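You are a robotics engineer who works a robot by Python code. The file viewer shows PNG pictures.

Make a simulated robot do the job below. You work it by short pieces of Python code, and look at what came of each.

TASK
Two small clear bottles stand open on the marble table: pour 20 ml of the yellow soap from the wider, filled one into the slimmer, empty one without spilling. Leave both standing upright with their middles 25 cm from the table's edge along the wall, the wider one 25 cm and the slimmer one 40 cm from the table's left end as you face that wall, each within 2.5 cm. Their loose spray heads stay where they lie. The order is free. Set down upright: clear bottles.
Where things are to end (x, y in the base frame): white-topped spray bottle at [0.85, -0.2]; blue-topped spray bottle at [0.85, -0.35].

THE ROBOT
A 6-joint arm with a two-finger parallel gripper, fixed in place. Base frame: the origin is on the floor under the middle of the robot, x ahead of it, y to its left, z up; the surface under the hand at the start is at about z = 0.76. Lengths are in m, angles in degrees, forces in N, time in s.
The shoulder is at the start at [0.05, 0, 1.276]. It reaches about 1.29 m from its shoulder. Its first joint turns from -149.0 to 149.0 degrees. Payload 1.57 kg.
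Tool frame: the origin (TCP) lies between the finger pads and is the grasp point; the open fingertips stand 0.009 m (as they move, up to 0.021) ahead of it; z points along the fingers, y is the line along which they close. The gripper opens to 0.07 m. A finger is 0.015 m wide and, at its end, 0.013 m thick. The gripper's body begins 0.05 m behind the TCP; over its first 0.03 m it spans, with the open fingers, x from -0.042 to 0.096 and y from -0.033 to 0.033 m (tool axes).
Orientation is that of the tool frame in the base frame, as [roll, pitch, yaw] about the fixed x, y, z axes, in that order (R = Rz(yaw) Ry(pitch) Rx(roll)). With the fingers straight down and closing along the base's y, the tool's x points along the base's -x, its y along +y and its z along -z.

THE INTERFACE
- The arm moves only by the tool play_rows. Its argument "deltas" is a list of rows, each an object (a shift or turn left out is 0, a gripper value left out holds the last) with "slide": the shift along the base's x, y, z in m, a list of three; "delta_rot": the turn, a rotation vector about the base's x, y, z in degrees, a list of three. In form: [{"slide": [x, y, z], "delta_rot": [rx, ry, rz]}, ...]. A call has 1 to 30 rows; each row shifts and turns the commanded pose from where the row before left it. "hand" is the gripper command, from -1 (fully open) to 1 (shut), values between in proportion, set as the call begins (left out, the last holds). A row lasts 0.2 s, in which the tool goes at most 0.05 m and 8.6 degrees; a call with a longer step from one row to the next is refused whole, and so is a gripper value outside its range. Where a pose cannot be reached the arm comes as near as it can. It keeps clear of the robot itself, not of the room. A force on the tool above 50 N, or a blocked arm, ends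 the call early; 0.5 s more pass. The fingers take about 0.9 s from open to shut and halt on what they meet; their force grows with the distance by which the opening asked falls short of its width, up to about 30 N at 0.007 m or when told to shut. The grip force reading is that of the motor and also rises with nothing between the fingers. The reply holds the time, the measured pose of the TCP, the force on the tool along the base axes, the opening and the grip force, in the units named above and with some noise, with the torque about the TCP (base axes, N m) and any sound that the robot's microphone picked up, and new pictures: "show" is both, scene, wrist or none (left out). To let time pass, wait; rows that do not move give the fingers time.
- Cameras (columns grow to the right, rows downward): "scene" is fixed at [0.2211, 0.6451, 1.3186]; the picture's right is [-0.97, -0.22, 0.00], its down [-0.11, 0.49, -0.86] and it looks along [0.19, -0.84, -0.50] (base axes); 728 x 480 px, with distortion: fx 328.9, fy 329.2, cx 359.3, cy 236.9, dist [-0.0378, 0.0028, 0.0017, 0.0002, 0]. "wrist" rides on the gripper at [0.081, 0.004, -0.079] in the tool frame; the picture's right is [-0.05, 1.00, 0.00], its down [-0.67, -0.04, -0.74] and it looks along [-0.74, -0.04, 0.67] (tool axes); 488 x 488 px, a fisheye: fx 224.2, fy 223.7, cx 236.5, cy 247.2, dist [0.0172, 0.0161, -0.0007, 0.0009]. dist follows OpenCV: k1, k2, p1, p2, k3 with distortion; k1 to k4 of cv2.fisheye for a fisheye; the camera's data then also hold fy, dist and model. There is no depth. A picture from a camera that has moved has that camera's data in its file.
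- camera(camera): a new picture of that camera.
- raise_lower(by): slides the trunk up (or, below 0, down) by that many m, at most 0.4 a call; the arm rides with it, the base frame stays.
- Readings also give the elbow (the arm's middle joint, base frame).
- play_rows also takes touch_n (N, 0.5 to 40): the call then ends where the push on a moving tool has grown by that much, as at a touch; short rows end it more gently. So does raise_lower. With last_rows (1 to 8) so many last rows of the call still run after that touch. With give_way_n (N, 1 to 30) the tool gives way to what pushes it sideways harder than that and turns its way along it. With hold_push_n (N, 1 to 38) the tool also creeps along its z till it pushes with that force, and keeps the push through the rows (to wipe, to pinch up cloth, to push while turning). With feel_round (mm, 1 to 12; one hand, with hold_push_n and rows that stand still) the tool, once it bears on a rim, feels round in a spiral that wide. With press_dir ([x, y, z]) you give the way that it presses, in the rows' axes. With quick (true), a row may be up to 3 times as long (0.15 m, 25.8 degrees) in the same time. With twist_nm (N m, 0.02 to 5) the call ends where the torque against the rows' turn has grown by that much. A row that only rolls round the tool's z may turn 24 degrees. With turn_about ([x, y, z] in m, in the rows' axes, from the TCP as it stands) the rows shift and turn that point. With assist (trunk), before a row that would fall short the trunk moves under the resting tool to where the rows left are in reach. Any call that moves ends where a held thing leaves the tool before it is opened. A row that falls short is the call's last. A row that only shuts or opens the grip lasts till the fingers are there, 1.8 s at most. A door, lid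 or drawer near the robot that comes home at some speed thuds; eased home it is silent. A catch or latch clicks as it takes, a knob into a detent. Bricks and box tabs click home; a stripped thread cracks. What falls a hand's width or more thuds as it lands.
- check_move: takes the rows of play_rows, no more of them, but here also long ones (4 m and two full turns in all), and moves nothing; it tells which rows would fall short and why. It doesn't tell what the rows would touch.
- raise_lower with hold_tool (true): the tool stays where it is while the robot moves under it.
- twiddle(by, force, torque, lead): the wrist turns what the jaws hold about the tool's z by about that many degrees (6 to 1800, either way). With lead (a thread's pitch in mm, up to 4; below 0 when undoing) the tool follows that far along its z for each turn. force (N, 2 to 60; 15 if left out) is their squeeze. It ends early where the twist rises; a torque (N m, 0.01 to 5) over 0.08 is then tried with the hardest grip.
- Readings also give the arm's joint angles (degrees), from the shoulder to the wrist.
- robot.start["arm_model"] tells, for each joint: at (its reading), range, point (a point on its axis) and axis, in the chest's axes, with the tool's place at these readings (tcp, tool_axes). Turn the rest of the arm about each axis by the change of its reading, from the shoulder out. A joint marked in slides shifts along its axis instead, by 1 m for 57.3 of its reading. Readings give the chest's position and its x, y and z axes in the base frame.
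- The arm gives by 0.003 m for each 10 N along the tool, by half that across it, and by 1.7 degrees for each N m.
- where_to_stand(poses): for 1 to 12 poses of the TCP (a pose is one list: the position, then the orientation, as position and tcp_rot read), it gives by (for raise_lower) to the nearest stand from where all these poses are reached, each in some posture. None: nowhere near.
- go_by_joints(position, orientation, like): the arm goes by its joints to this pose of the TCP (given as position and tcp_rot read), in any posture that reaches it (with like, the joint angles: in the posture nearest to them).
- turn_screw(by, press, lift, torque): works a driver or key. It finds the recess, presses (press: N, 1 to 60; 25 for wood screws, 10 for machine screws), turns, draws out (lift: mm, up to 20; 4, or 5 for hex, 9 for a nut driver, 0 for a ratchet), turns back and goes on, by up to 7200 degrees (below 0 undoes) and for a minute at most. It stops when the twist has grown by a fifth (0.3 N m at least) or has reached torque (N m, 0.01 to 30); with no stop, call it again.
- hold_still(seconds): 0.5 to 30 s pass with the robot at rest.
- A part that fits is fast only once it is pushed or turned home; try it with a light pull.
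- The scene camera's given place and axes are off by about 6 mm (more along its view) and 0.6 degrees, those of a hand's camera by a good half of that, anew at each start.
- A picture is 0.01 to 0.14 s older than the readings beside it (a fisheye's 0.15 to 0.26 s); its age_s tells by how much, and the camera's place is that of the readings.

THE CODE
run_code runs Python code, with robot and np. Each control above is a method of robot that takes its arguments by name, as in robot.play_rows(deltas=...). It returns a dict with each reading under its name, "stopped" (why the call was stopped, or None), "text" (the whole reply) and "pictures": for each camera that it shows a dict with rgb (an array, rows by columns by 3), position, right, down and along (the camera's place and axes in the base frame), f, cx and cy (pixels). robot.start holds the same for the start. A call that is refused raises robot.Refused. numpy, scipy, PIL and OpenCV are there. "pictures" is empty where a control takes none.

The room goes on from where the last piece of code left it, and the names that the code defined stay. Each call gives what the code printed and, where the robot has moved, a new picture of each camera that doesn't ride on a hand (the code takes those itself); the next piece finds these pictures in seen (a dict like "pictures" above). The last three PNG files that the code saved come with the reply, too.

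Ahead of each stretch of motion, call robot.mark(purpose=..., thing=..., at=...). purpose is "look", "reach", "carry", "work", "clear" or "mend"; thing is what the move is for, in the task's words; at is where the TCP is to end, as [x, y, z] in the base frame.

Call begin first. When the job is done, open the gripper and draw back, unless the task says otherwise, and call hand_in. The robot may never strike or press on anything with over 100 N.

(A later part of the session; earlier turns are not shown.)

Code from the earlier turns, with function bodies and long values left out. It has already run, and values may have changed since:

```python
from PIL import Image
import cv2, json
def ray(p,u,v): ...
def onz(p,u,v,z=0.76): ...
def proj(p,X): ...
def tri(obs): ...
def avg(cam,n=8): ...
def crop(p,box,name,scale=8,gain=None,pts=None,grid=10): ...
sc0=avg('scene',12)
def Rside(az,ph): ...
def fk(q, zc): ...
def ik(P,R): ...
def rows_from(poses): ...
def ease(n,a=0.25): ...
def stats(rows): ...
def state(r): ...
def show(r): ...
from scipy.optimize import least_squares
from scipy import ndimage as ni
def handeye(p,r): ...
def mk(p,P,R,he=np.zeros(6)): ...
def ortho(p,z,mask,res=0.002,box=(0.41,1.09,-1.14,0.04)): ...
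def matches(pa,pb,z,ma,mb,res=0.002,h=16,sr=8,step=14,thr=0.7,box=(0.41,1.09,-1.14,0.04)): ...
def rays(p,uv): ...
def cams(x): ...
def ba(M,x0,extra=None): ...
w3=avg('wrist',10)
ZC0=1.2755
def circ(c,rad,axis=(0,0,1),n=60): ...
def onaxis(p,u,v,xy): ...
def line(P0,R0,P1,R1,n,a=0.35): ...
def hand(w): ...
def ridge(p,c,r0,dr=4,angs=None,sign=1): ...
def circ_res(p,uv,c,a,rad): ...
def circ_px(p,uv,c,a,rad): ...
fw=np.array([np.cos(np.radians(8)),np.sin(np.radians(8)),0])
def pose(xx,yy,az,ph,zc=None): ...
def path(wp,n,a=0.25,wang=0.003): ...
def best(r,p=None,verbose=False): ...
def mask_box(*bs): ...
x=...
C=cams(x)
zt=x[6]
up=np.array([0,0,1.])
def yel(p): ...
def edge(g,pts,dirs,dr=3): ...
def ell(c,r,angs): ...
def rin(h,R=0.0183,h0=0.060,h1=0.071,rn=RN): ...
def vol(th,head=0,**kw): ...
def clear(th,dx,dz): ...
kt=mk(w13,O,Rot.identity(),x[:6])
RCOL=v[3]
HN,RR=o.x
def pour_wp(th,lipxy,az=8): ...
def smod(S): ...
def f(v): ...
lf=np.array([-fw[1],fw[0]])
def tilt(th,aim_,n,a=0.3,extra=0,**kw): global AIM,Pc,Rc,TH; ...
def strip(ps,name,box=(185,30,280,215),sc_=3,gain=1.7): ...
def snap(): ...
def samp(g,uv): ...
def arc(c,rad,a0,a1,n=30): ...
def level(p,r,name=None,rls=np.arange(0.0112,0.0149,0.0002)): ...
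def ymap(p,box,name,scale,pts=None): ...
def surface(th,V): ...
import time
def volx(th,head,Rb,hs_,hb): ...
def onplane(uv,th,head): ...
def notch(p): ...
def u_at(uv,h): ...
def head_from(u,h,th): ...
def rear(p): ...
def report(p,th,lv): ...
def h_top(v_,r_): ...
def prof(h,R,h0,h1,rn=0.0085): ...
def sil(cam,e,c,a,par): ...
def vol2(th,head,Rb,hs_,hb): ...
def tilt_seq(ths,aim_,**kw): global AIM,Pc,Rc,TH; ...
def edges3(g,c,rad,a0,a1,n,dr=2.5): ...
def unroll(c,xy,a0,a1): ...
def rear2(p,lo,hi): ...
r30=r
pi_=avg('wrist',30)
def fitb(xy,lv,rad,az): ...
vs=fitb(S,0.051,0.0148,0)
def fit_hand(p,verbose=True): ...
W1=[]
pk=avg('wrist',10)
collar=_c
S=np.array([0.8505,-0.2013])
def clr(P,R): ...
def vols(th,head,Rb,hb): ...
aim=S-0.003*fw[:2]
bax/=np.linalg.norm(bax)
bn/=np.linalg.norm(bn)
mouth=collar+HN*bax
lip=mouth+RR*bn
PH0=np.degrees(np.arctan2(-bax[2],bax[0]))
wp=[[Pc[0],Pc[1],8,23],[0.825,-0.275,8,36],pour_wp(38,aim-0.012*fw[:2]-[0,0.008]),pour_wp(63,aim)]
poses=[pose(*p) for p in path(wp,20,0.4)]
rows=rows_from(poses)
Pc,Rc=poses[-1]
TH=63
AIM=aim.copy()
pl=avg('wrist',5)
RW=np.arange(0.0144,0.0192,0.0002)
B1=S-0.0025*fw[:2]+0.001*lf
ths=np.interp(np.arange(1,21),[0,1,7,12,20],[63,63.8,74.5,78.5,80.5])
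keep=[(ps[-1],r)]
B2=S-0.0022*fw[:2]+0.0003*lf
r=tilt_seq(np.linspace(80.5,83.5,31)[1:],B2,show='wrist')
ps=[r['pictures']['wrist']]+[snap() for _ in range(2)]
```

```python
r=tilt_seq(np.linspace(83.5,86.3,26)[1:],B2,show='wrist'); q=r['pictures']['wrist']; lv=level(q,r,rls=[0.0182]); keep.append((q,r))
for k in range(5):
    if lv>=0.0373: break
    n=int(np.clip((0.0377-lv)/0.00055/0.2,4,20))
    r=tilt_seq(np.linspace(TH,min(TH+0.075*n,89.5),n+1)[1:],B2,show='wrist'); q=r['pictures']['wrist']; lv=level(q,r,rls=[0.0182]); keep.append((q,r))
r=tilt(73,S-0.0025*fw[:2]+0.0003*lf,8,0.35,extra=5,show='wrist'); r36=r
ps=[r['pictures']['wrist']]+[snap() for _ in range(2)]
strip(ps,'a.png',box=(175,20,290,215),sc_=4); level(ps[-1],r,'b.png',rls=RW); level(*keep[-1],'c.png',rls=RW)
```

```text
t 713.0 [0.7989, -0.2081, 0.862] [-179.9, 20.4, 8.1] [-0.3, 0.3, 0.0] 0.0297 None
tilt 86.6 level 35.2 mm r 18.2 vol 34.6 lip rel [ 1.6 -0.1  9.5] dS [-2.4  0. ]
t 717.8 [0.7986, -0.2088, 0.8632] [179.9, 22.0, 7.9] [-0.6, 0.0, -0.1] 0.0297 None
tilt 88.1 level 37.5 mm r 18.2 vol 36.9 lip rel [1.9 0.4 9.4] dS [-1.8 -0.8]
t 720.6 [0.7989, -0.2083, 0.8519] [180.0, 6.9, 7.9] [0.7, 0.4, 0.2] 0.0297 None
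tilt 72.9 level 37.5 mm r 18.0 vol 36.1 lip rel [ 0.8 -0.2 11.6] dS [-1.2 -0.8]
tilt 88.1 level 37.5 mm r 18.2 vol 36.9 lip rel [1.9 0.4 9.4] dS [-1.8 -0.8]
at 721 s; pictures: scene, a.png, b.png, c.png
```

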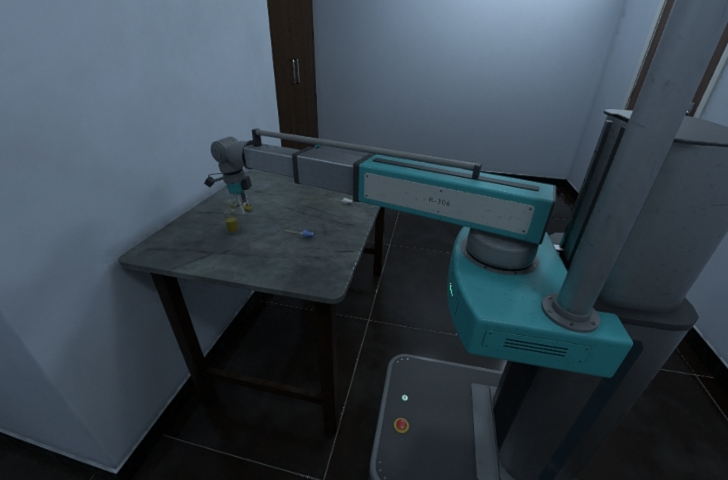

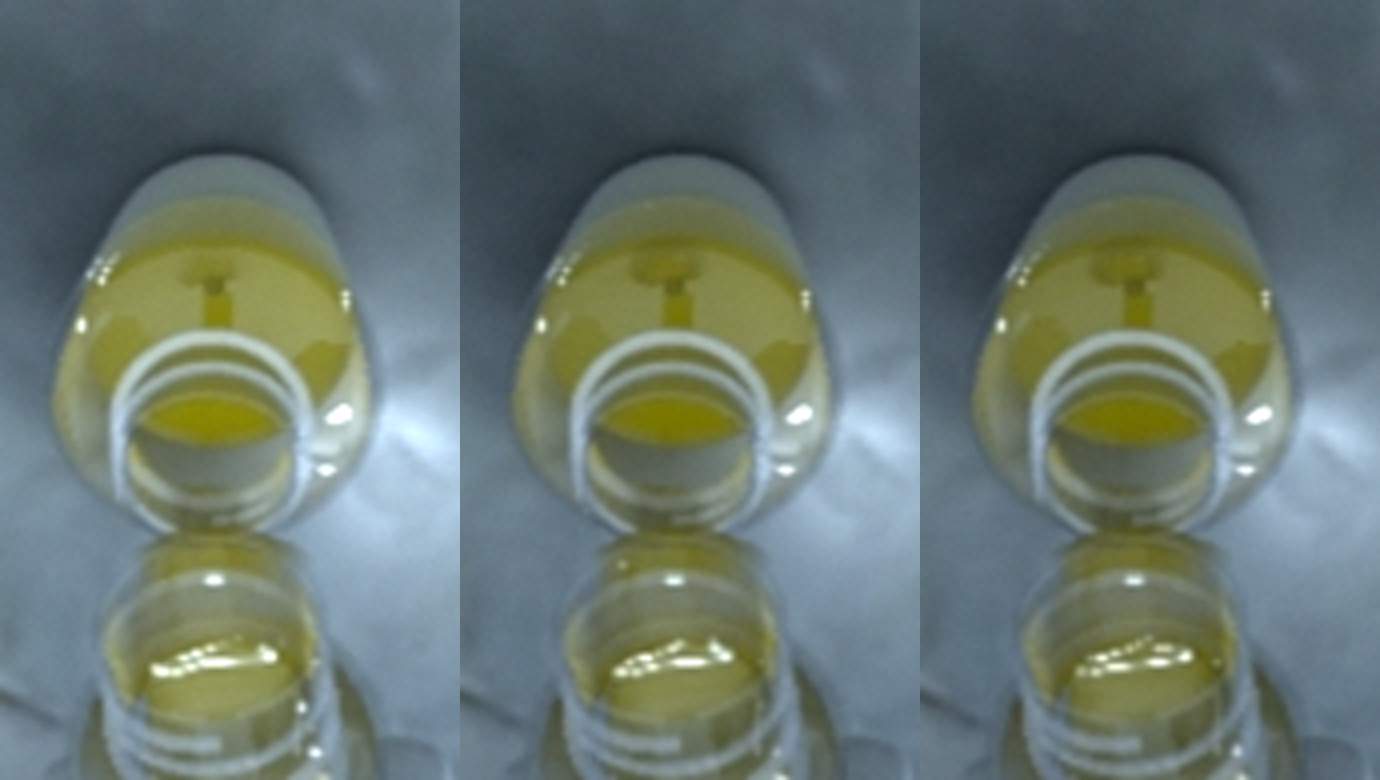

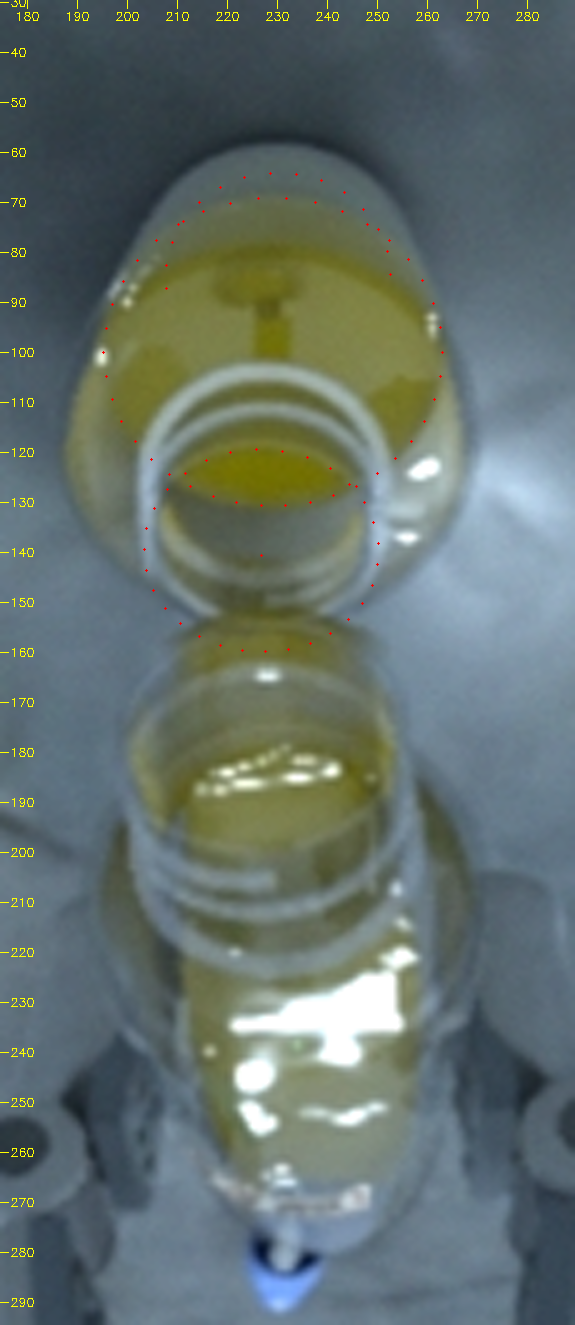

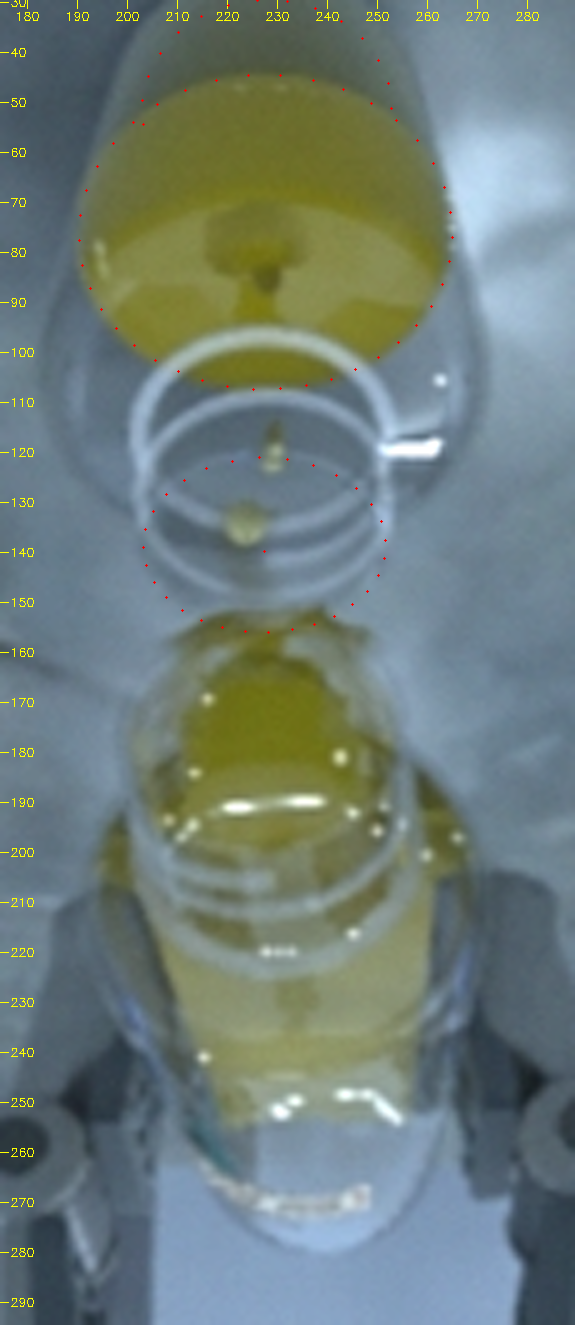

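```python
print(fit_hand(snap())-collar)
T2=np.array([0.85,-0.35]); Rf=Rside(8,PH0); gT=T2-Rf.apply(collar)[:2]-[0.001,0.0]
wp=[pour_wp(TH,AIM),pour_wp(62,AIM-0.001*fw[:2]),pour_wp(48,S-0.006*fw[:2]-[0,0.003]),[0.828,-0.265,8,40],[*gT,8,PH0]]
poses=[pose(*p) for p in path(wp,20,0.3)]; rows=rows_from(poses); print(stats(rows),robot.check_move(deltas=rows)['text'],np.round([clr(*p) for p in poses],3))
assert min(clr(*p) for p in poses)>0.005
robot.mark(purpose='carry',thing='slimmer bottle with 20 ml of soap',at=[float(gT[0]),float(gT[1]),0.794])
r=robot.play_rows(deltas=rows); show(r); Pc,Rc=poses[-1]; r37=r
W2=[]
for k in range(8):
    r=robot.hold_still(seconds=30); W2.append(r['mean force'])
print([w_[2] for w_ in W2],np.mean(W2,0),np.std(W2,0,ddof=1),'diff',np.mean(W2,0)[2]-np.mean(W1,0)[2])
pm=avg('wrist',10); fit_hand(pm); crop(pm,(0,0,488,488),'a.png',2,gain=1.6,grid=40)
crop(pm,(180,145,285,290),'b.png',7,pts=proj(kt,circ(collar+(0.031-0.0715)*bax,0.0149,bax,30)))
```

```text
collar in hand [ 0.0351  0.0002 -0.0123] ahead mm 3.0 score 7.6
[ 7.58144881e-05 -3.05409949e-08  1.71567007e-04]
(20, np.float64(0.017663971437658195), np.float64(6.025796845235672)) every row is in reach [0.007 0.007 0.008 0.009 0.011 0.015 0.021 0.026 0.031 0.036 0.04  0.046
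 0.055 0.068 0.082 0.098 0.114 0.129 0.14  0.147 0.15 ]
t: 728.5
position: [0.8477, -0.3507, 0.9621]
tcp_rot: [179.8, -66.1, 8.0]
wrist_force: [-0.6, 0.6, 0.0]
moment: [0.01, 0.02, -0.03]
gripper_width: 0.0297
finger_force: 17.3
joint angles: [30.7, 0.0, 7.2, 7.2, 54.6, -44.3, 116.8]
elbow: [0.5932, -0.3223, 1.0361]
joints allow a turn about the tool's z of: [50.0, -290.0]
trunk travel left (down, up): [-0.532, 0.438]
chest position: [0.0003, -0.0007, 1.0362]
chest axes: [[1.0, 0.0, -0.0001], [0.0, 1.0, 0.0], [0.0001, 0.0, 1.0]]
[-0.29, -0.29, -0.28, -0.32, -0.26, -0.25, -0.28, -0.33] [ 0.01625  0.00375 -0.2875 ] [0.02924649 0.0159799  0.02712405] diff 0.1108333333333334
collar in hand [ 0.0351  0.0002 -0.0123] ahead mm 2.9 score 22.3
at 971 s; pictures: scene, a.png, b.png
```

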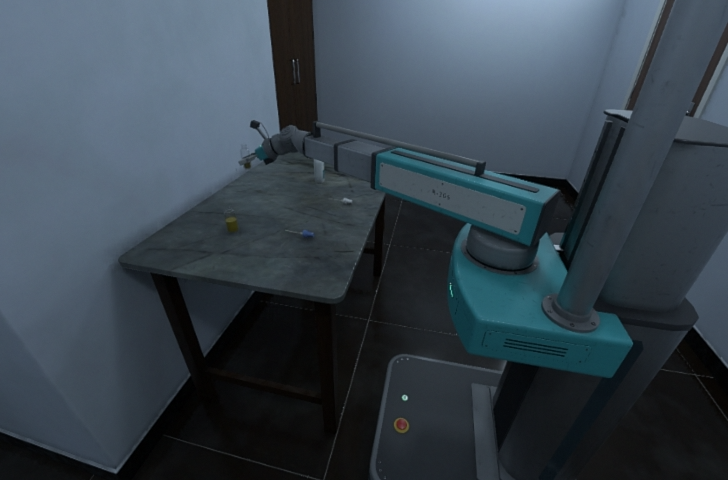

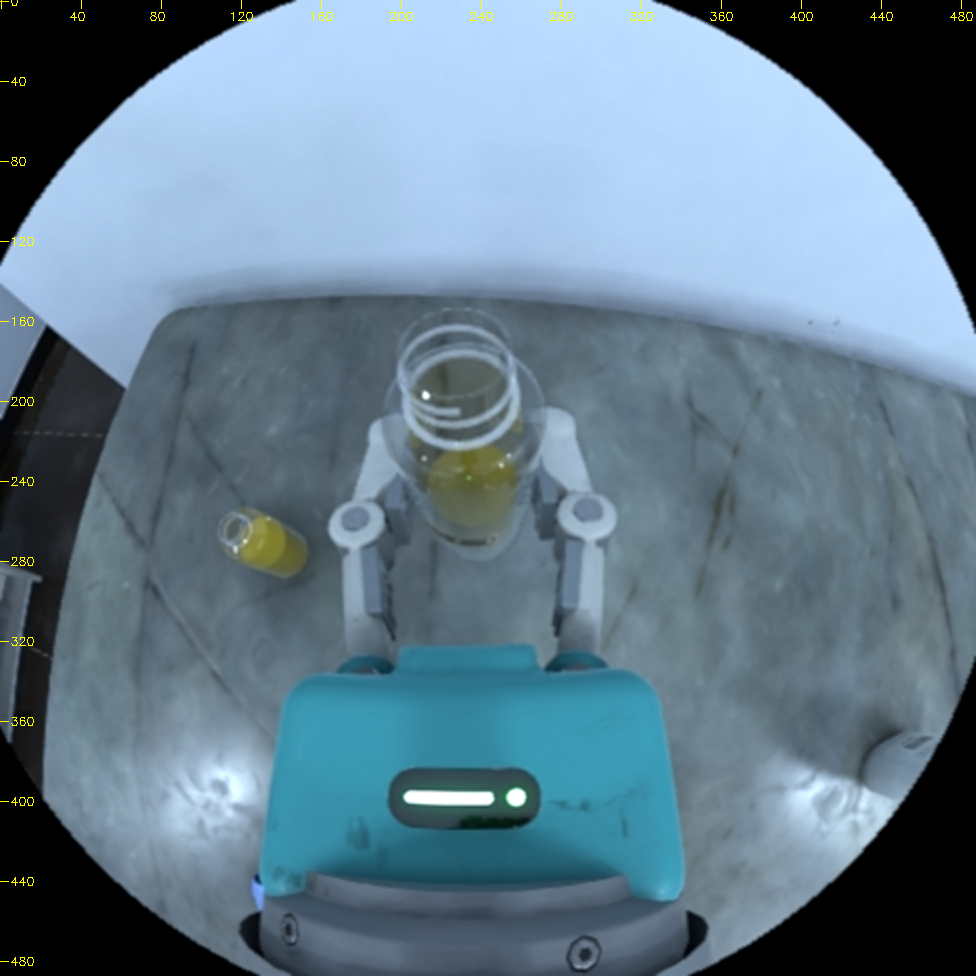

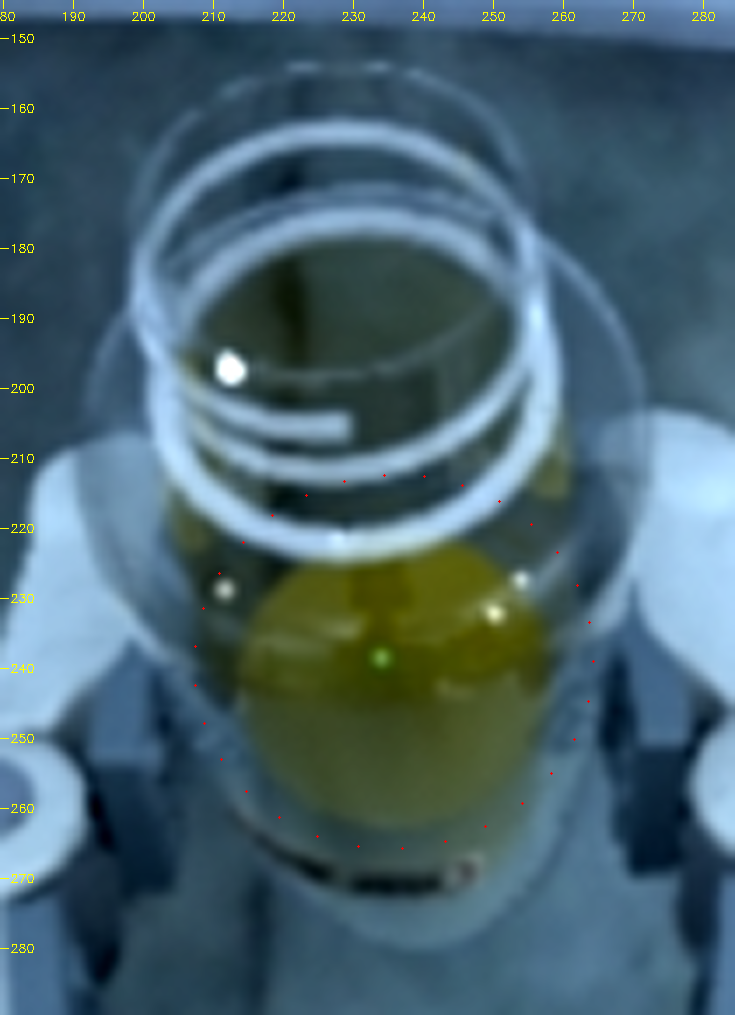

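```python
pm=avg('wrist',10)
Ym=ni.gaussian_filter(yel(pm),0.7)
e=edge(Ym,*ell((235.7,241.5),(21.7,20.7),list(range(-50,231,10))),3)
o=least_squares(lambda v:circ_px(kt,e,collar+(v[0]-0.0715)*bax+[0,v[2],0],bax,v[1]),[0.027,0.012,0],x_scale=1e-3,loss='soft_l1',f_scale=0.5); print('slim',o.x,np.std(o.fun))
Yk=ni.gaussian_filter(yel(pk),0.7); uv=proj(kt,circ(collar+(0.0518-0.0715)*bax,0.015,bax,40)); t=np.gradient(uv,axis=0); e2=edge(Yk,uv,np.c_[t[:,1],-t[:,0]],3)
o=least_squares(lambda v:circ_px(kt,e2,collar+(v[0]-0.0715)*bax+[0,v[2],0],bax,v[1]),[0.05,0.015,0],x_scale=1e-3,loss='soft_l1',f_scale=0.3); print('slim before',o.x,np.std(o.fun))
ymap(pm,(180,145,285,290),'a.png',7,pts=e)
crop(pm,(95,240,170,305),'b.png',12)
sc=avg('scene',10); crop(sc,(215,135,275,240),'c.png',10,gain=2)
```

```text
slim [ 2.62613651e-02  1.20764335e-02 -9.15451255e-05] 0.13849686609421014
slim before [5.15262519e-02 1.52537367e-02 9.76587476e-05] 1.0353756340752556
at 978 s; pictures: a.png, b.png, c.png
```

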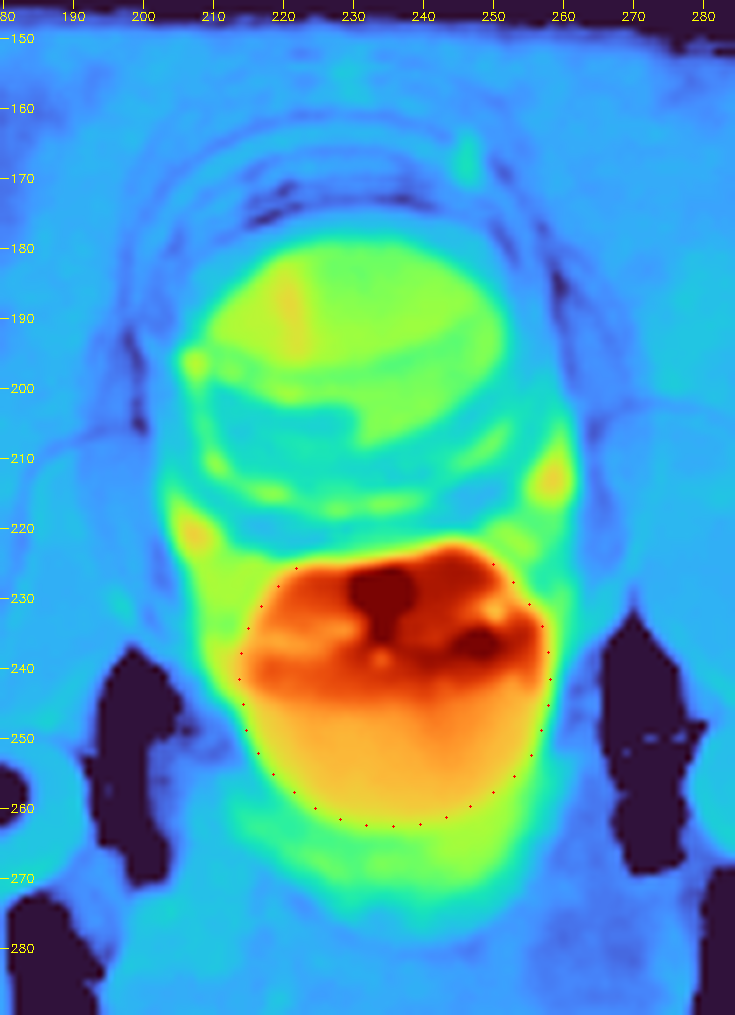

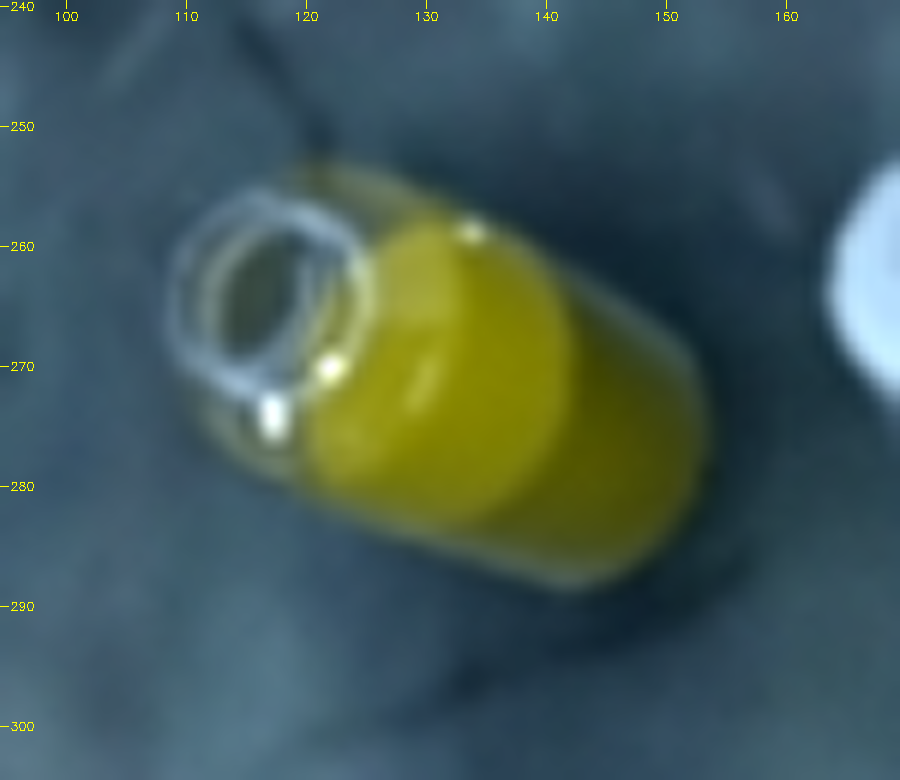

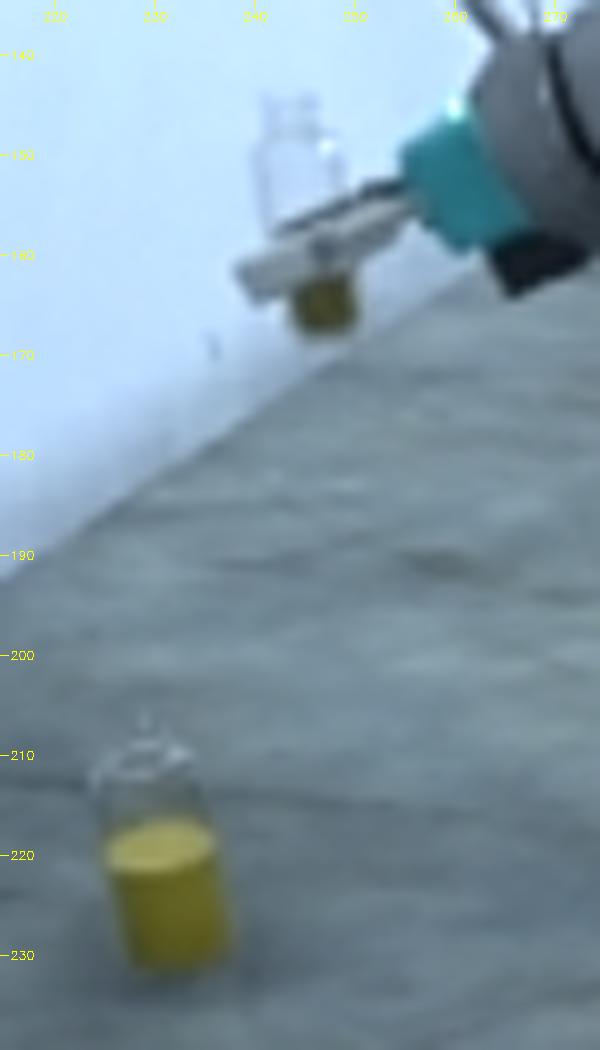

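```python
t0=time.time()
for k in range(20):
    r=robot.hold_still(seconds=30); W2.append(r['mean force'])
    if time.time()-t0>700: break
print([w_[2] for w_ in W2], np.mean(W2,0), np.std(W2,0,ddof=1), 'diff', np.mean(W2,0)[2]-np.mean(W1,0)[2], time.time()-t0)
pm=avg('wrist',6); fit_hand(pm); crop(pm,(180,145,285,290),'b.png',7,pts=proj(kt,circ(collar+(0.031-0.0715)*bax,0.0149,bax,30)))
```

```text
[-0.29, -0.29, -0.28, -0.32, -0.26, -0.25, -0.28, -0.33, -0.31, -0.25, -0.25, -0.25, -0.22, -0.29, -0.27, -0.27, -0.32, -0.27] [ 0.00166667  0.01222222 -0.27777778] [0.035851   0.02263666 0.02941699] diff 0.12055555555555558 742.9846377372742
collar in hand [ 0.0351  0.0002 -0.0123] ahead mm 2.9 score 21.7
at 1283 s; pictures: scene, b.png
```

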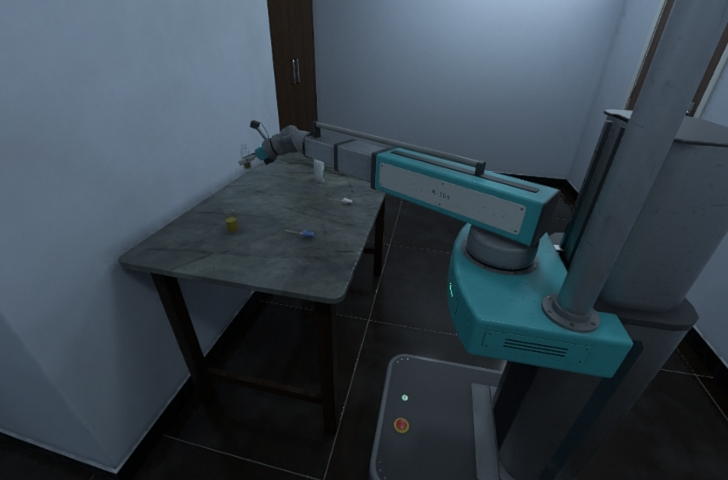

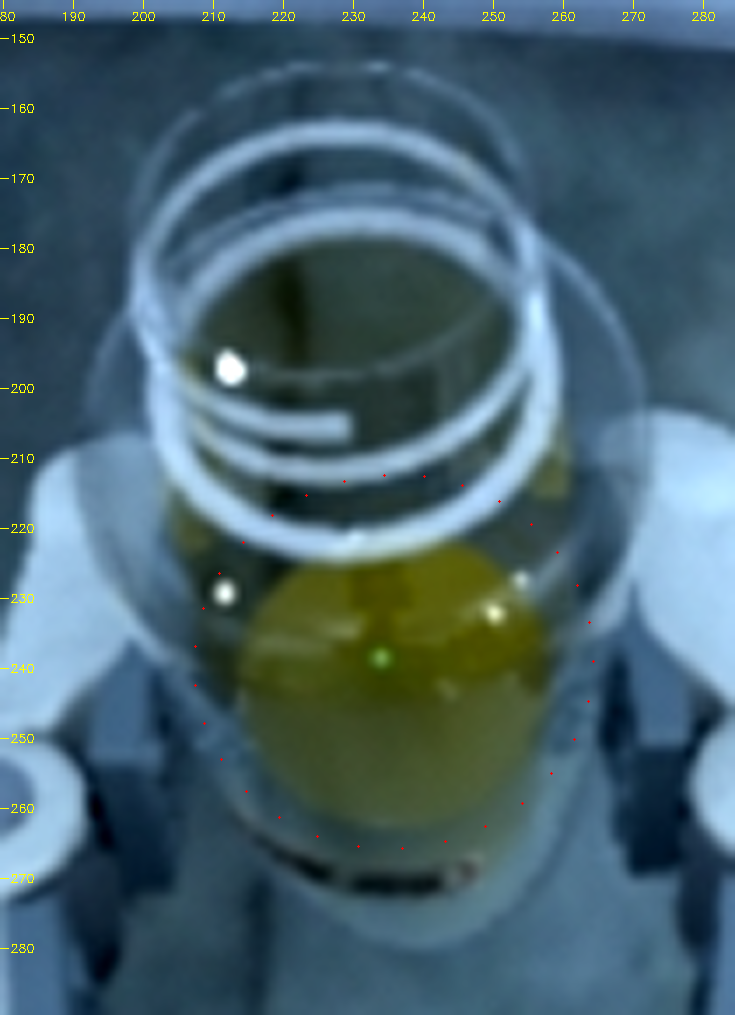

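```python
robot.mark(purpose='carry',thing='slimmer bottle with 20 ml of soap',at=[float(gT[0]),float(gT[1]),0.794])
r=robot.raise_lower(by=-0.158); show(r); r38=r; q=snap(); c_=fit_hand(q)
zs=[]
for rr,qq,dz in((r37,pm,0.158),(r38,q,0)):
    P,R=best(rr,qq); b_=P+R.apply(collar-0.0715*bax)-[0,0,zt]; zs.append(b_[2]-dz); print('base',b_.round(4),'axis',R.apply(bax).round(4))
gap=0.3*zs[0]+0.7*zs[1]; print(gap)
assert 0.006<gap<0.014 and np.linalg.norm(c_-collar)<0.0006
r=robot.raise_lower(by=-float(gap-0.0004),touch_n=3); show(r); r39=r
ZC=ZC0-0.771-r['trunk travel left (down, up)'][0]; Pc=pose(Pc[0],Pc[1],8,PH0)[0]
pf=snap(); c_=fit_hand(pf); crop(pf,(130,130,350,340),'a.png',4,gain=1.7,grid=20)
if np.linalg.norm(c_-collar)<0.0008:
    robot.mark(purpose='clear',thing='slimmer bottle with 20 ml of soap',at=[0.73,-0.367,0.84])
    r=robot.play_rows(deltas=[{}],hand=-1); show(r); r40=r
    pg=avg('wrist',3); fit_hand(pg); crop(pg,(130,130,350,340),'b.png',4,gain=1.7,grid=20)
```

```text
t: 1285.2
position: [0.8489, -0.3504, 0.8042]
tcp_rot: [179.7, -66.2, 8.1]
wrist_force: [0.8, -0.3, -0.3]
moment: [0.0, -0.03, 0.0]
gripper_width: 0.0297
finger_force: 17.2
joint angles: [30.7, 0.0, 7.2, 7.2, 54.7, -44.3, 116.8]
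elbow: [0.593, -0.3219, 0.8815]
trunk travel left (down, up): [-0.374, 0.596]
chest position: [-0.0006, 0.0005, 0.8771]
chest axes: [[1.0, 0.0, -0.0001], [0.0, 1.0, 0.0], [0.0001, 0.0, 1.0]]
collar in hand [ 0.0351  0.0002 -0.0123] ahead mm 2.9 score 20.8
base [ 0.8505 -0.3508  0.1679] axis [8.e-04 1.e-03 1.e+00]
base [ 0.8513 -0.3506  0.0098] axis [-4.e-04  4.e-04  1.e+00]
0.009812793140043716
t: 1286.7
position: [0.8488, -0.3516, 0.7942]
tcp_rot: [179.8, -66.0, 8.0]
wrist_force: [0.7, 0.3, -0.6]
moment: [0.01, -0.02, 0.0]
gripper_width: 0.0297
finger_force: 17.5
joint angles: [30.7, 0.0, 7.2, 7.2, 54.5, -44.3, 116.9]
elbow: [0.5947, -0.3233, 0.8725]
trunk travel left (down, up): [-0.364, 0.606]
chest position: [-0.0005, -0.0003, 0.8689]
chest axes: [[1.0, 0.0, -0.0002], [0.0, 1.0, 0.0], [0.0002, 0.0, 1.0]]
collar in hand [ 0.0351  0.0002 -0.0123] ahead mm 2.9 score 19.6
t: 1288.0
position: [0.8489, -0.3515, 0.794]
tcp_rot: [179.8, -65.9, 8.0]
wrist_force: [1.2, -0.6, 0.1]
mean force: [0.16, -0.22, 0.09]
moment: [-0.02, 0.02, -0.01]
gripper_width: 0.0698
finger_force: 0.0
joint angles: [30.7, 0.0, 7.2, 7.2, 54.3, -44.4, 117.0]
elbow: [0.5947, -0.3233, 0.8725]
joints allow a turn about the tool's z of: [50.0, -290.0]
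trunk travel left (down, up): [-0.364, 0.606]
chest position: [-0.0005, -0.0003, 0.8689]
chest axes: [[1.0, 0.0, -0.0001], [0.0, 1.0, 0.0], [0.0001, 0.0, 1.0]]
collar in hand [ 0.0345  0.0003 -0.0136] ahead mm 1.5 score 20.4
at 1289 s; pictures: scene, a.png, b.png
```

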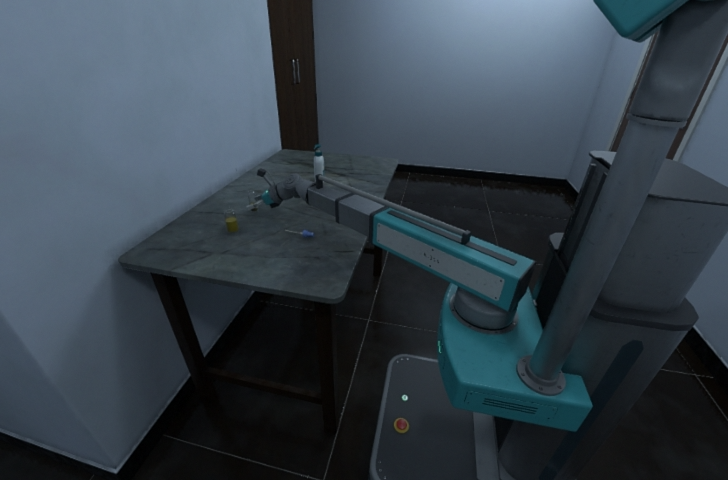

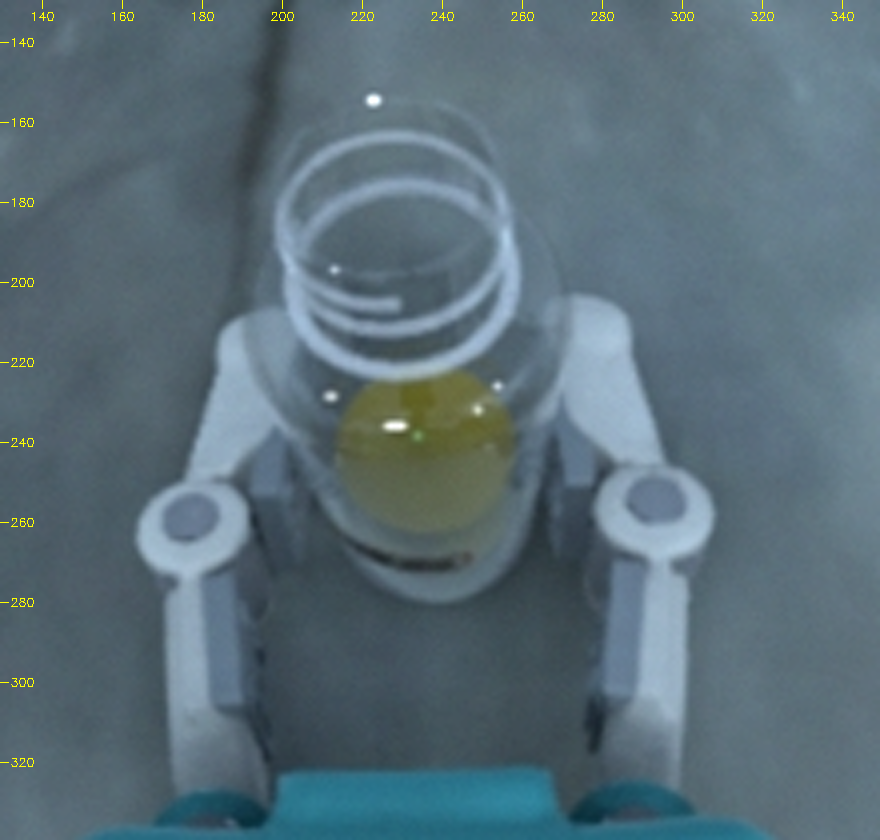

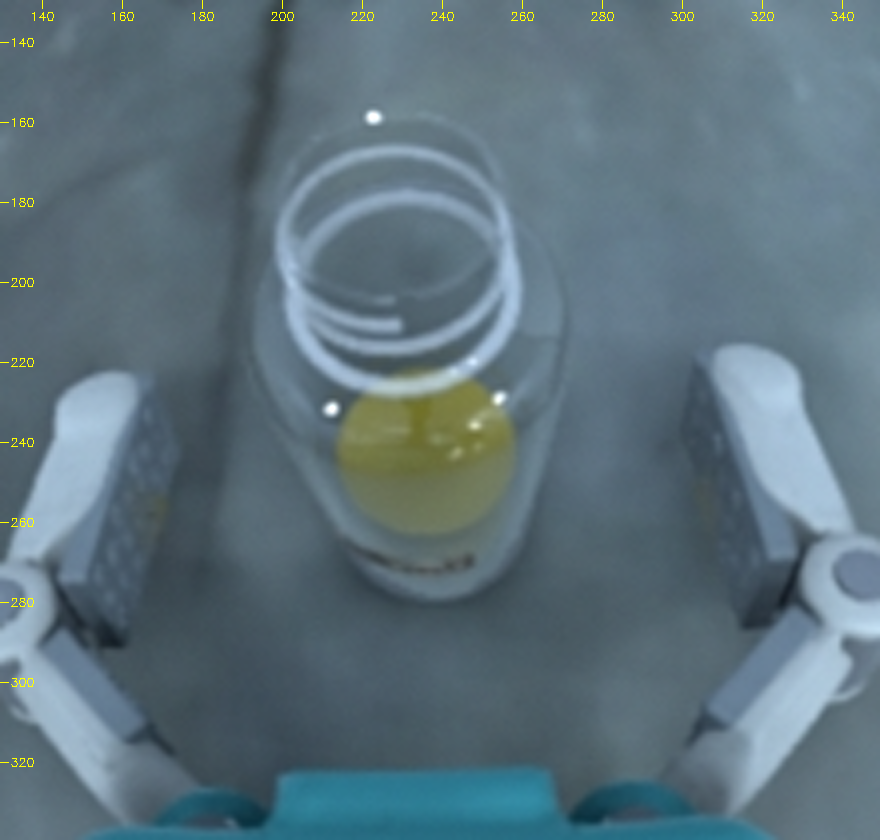

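```python
wp=[[Pc[0],Pc[1],8,PH0],[*(Pc-0.045*fw)[:2],8,18],[*(Pc-0.12*fw)[:2],8,5]]
poses=[pose(*p) for p in path(wp,9,0.35)]; rows=rows_from(poses); print(stats(rows),robot.check_move(deltas=rows)['text'])
robot.mark(purpose='clear',thing='slimmer bottle with 20 ml of soap',at=[float(v) for v in poses[-1][0]])
r=robot.play_rows(deltas=rows); show(r); Pc,Rc=poses[-1]; r41=r
pn=avg('wrist',8); ch=mk(pn,*best(r,pn),x[:6])
crop(pn,(0,0,488,488),'a.png',2,gain=1.6,grid=40)
u,v=proj(ch,[*T2,0.80])[0].astype(int); crop(ch,(u-40,v-55,u+40,v+50),'b.png',9)
u,v=proj(ch,[*S,0.80])[0].astype(int); crop(ch,(u-45,v-50,min(u+45,488),v+45),'c.png',9)
```

```text
(9, np.float64(0.01991505993145043), np.float64(2.99791168500472)) every row is in reach
t: 1293.6
position: [0.7289, -0.3685, 0.8531]
tcp_rot: [180.0, -84.8, 7.8]
wrist_force: [-0.3, 0.4, 0.2]
moment: [0.0, 0.02, 0.04]
gripper_width: 0.0698
finger_force: 0.0
joint angles: [38.5, 0.0, 4.4, 4.4, 82.8, -46.5, 95.0]
elbow: [0.467, -0.3306, 0.8692]
joints allow a turn about the tool's z of: [70.0, -260.0]
trunk travel left (down, up): [-0.364, 0.606]
chest position: [-0.0005, -0.0003, 0.8688]
chest axes: [[1.0, 0.0, -0.0001], [0.0, 1.0, 0.0], [0.0001, 0.0, 1.0]]
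at 1295 s; pictures: scene, a.png, b.png, c.png
```

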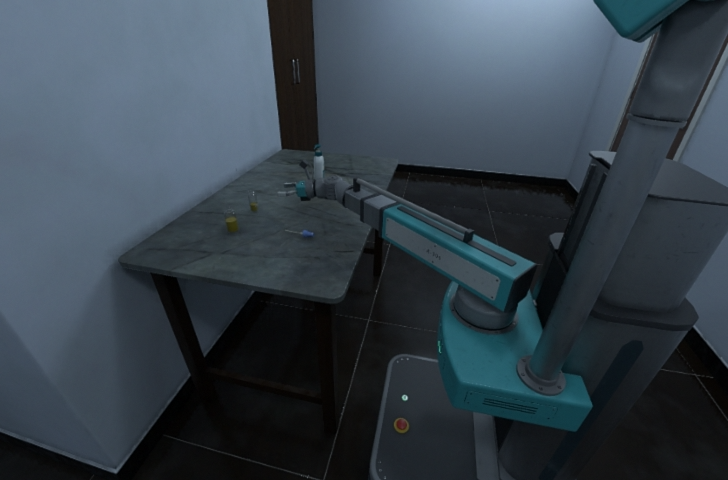

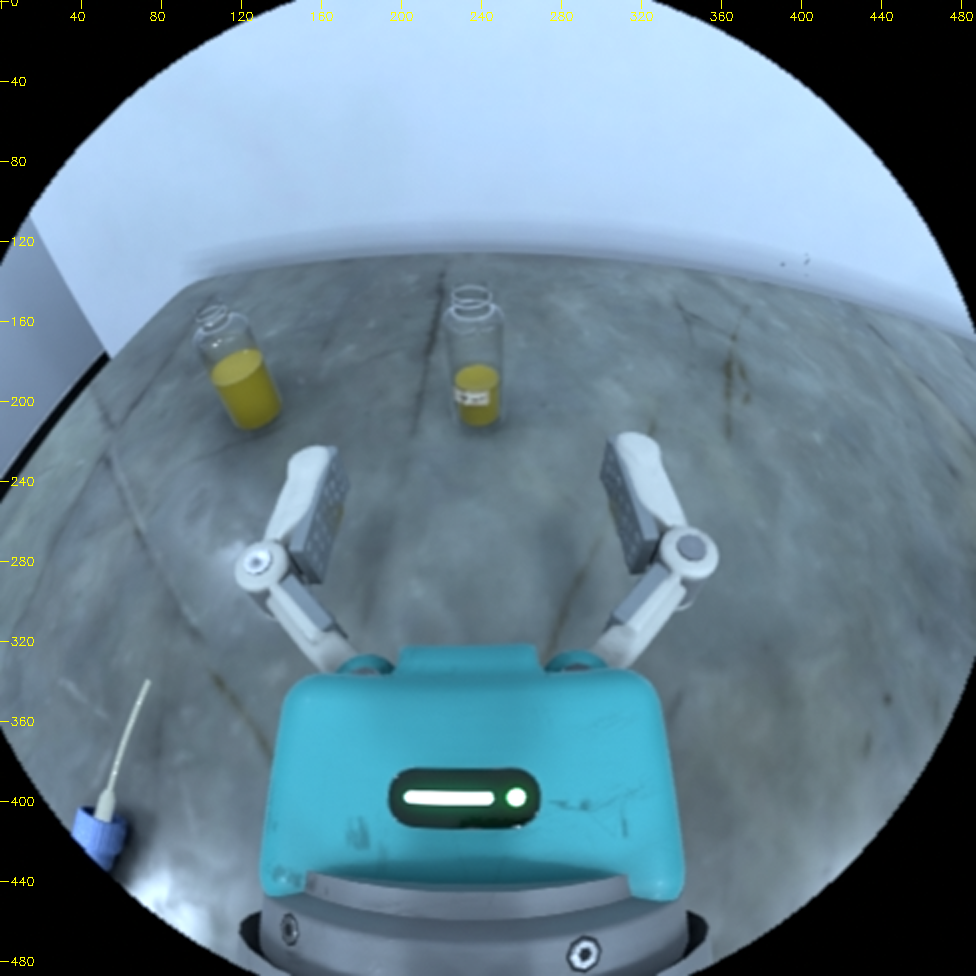

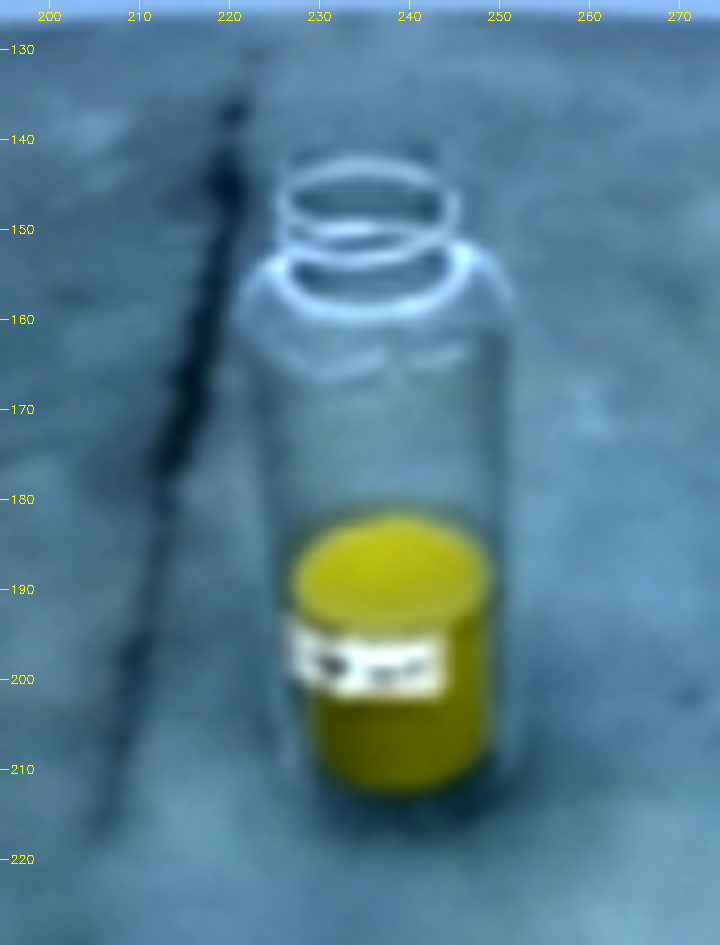

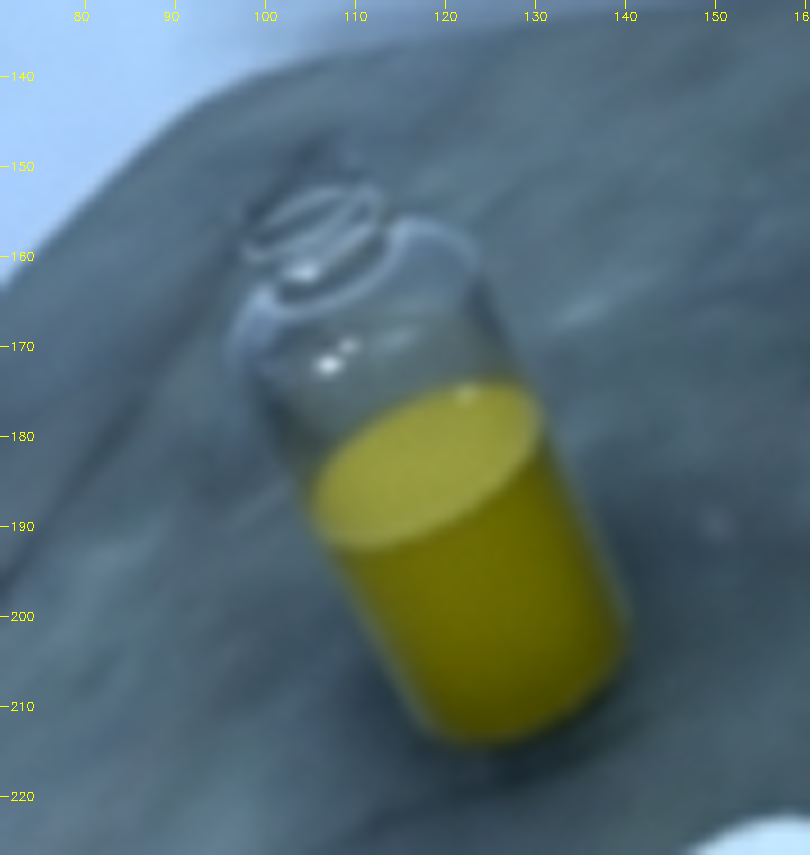

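```python
r=robot.hold_still(seconds=10)
pn=avg('wrist',10); ch=mk(pn,*best(r,pn),x[:6])
Yh=ni.gaussian_filter(yel(pn),0.6); Gh=ni.gaussian_filter(pn['rgb'][...,1],0.6); Bh=ni.gaussian_filter(pn['rgb'][...,2],0.7)
def collar_xy(xy,az):
    D=np.array([[a,b,0] for a in np.arange(-.005,.005,.0002) for b in np.arange(-.005,.005,.0002)]); A=arc([*xy,zt+0.0715],RCOL,az+90,az+270)
    return xy+D[np.minimum(samp(Bh,proj(ch,(D[:,None]+A).reshape(-1,3))),160).reshape(len(D),-1).mean(1).argmax(),:2]
def fitl(xy,lv,rad,az,near=True,hb=0.001):
    v=np.r_[lv,rad,hb]
    for it in range(3):
        es=edges3(Yh,[*xy,zt+v[0]],v[1],az-85,az+85,17)
        if near: es=np.vstack([es,edges3(Gh,[*xy,zt+v[0]],v[1],az+120,az+240,12)])
        eb=edges3(Yh,[*xy,zt+v[2]],v[1],az+120,az+240,14)
        o=least_squares(lambda v:np.r_[circ_px(ch,es,np.r_[xy,zt+v[0]],up,v[1]),circ_px(ch,eb,np.r_[xy,zt+v[2]],up,v[1])],v,x_scale=1e-3); v=o.x
    print(xy.round(4),'level,r,floor',(v*1e3).round(1),np.std(o.fun).round(2)); return np.vstack([es,eb])
a=fitl(collar_xy(S,36),0.038,0.0183,36); fitb(S,0.038,0.0183,36); b=fitl(collar_xy(T2,0),0.027,0.0125,0,near=False,hb=0.003)
crop(ch,(85,130,265,230),'a.png',7,gain=1.7,pts=np.vstack([a,b]),grid=20)
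```

```text
[ 0.8517 -0.1995] level,r,floor [38.6 18.3  0.8] 0.3
[ 0.8518 -0.1993  0.0385  0.0182] 0.38
[ 0.8516 -0.3512] level,r,floor [28.6 11.2  2.8] 0.19
at 1310 s; pictures: scene, a.png
```

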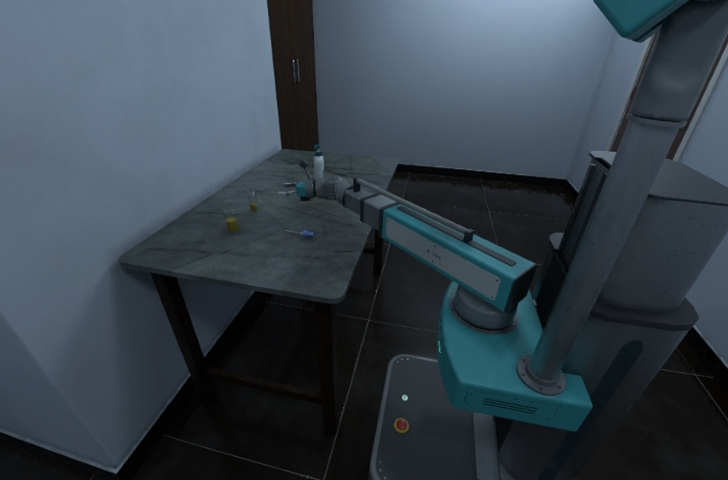

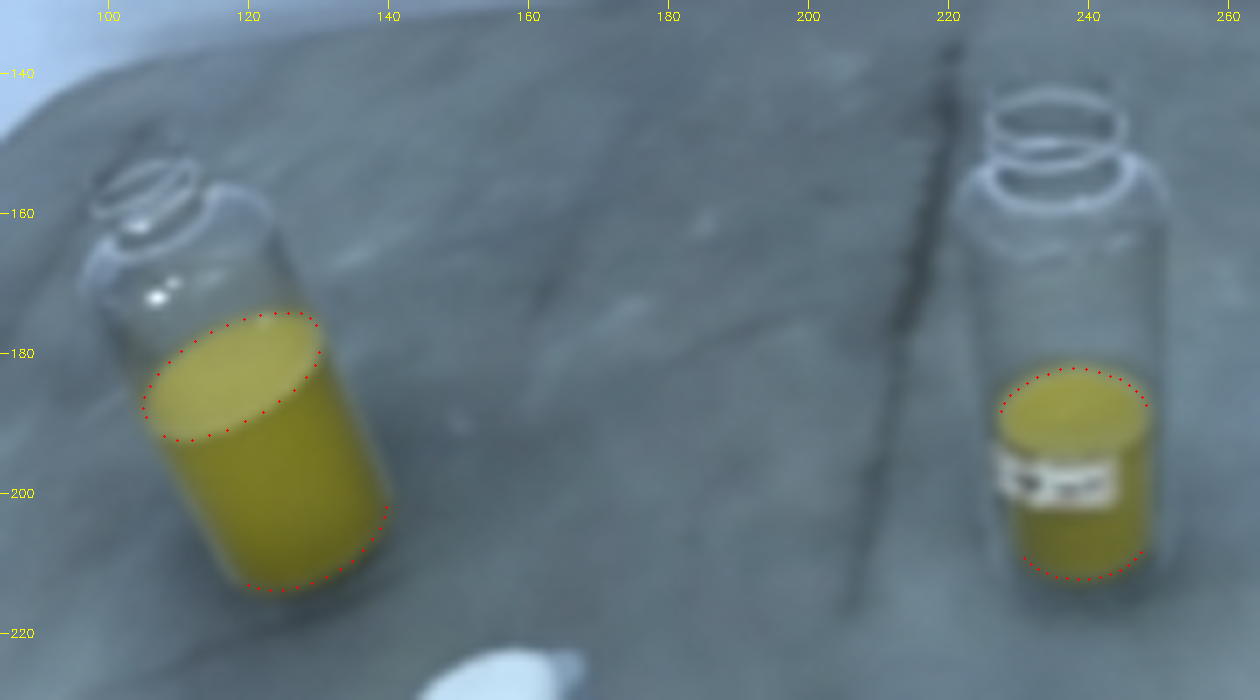

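```python
ci=mk(pi_,*best(r30,pi_),x[:6])
def unroll_rgb(c,xy,a0=110,a1=220,rad=.0157):
    A,Hh=np.meshgrid(np.radians(np.linspace(a0,a1,600)),np.linspace(0.038,0.016,440))
    uv=proj(c,np.c_[xy[0]+rad*np.cos(A.ravel()),xy[1]+rad*np.sin(A.ravel()),zt+Hh.ravel()]).astype(np.float32).reshape(440,600,2)
    return cv2.remap(np.array(c['rgb'],np.float32),uv[...,0],uv[...,1],cv2.INTER_CUBIC)
ims=[]
for c,xy in((ci,vs[:2]),(C[3],[1.0378,-0.3994]),(ch,[0.8516,-0.3512])):
    im=unroll_rgb(c,xy); hh=np.linspace(38,16,440); red=(im[...,0]-im[...,1])[:,300:440].mean(1); print('reddest at',hh[red.argmax()].round(1),red.max().round(1),np.median(red).round(1))
    im=np.ascontiguousarray(np.clip(im/im.max()*255,0,255).astype(np.uint8))
    for h_ in range(18,38,2): y_=int((38-h_)*20); cv2.line(im,(0,y_),(15,y_),(255,255,255),1); cv2.putText(im,str(h_),(18,y_+4),0,0.45,(255,255,255),1)
    ims.append(im)
Image.fromarray(np.hstack(ims)).save('a.png')
from scipy.signal import fftconvolve
def rl(g,s,n=40):
    est=g.copy()
    for _ in range(n): est=est*ni.gaussian_filter(g/(ni.gaussian_filter(est,s)+1e-6),s)
    return est
outs=[]
for q,b in((pi_,(208,160,250,188)),(w3,(208,132,250,160))):
    g=cv2.resize(np.array(q['rgb'],np.float32)[b[1]:b[3],b[0]:b[2]],None,fx=4,fy=4,interpolation=cv2.INTER_CUBIC).clip(1)
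    g=np.stack([rl(g[...,k],2.8,25) for k in range(3)],-1); outs.append(cv2.resize(np.clip(g/np.percentile(g,99)*255,0,255).astype(np.uint8),None,fx=4,fy=4,interpolation=cv2.INTER_CUBIC))
Image.fromarray(np.hstack(outs)).save('b.png')
sc=avg('scene',6)
Image.fromarray(np.vstack([cv2.resize(np.clip(q['rgb'][135:250,200:380]*2,0,255).astype(np.uint8),None,fx=5,fy=5,interpolation=cv2.INTER_CUBIC) for q in(sc0,sc)])).save('c.png')
```

```text
reddest at 33.1 0.1 -1.1
reddest at 31.5 -5.0 -8.6
reddest at 16.0 -1.0 -2.7
at 1313 s; pictures: a.png, b.png, c.png
```

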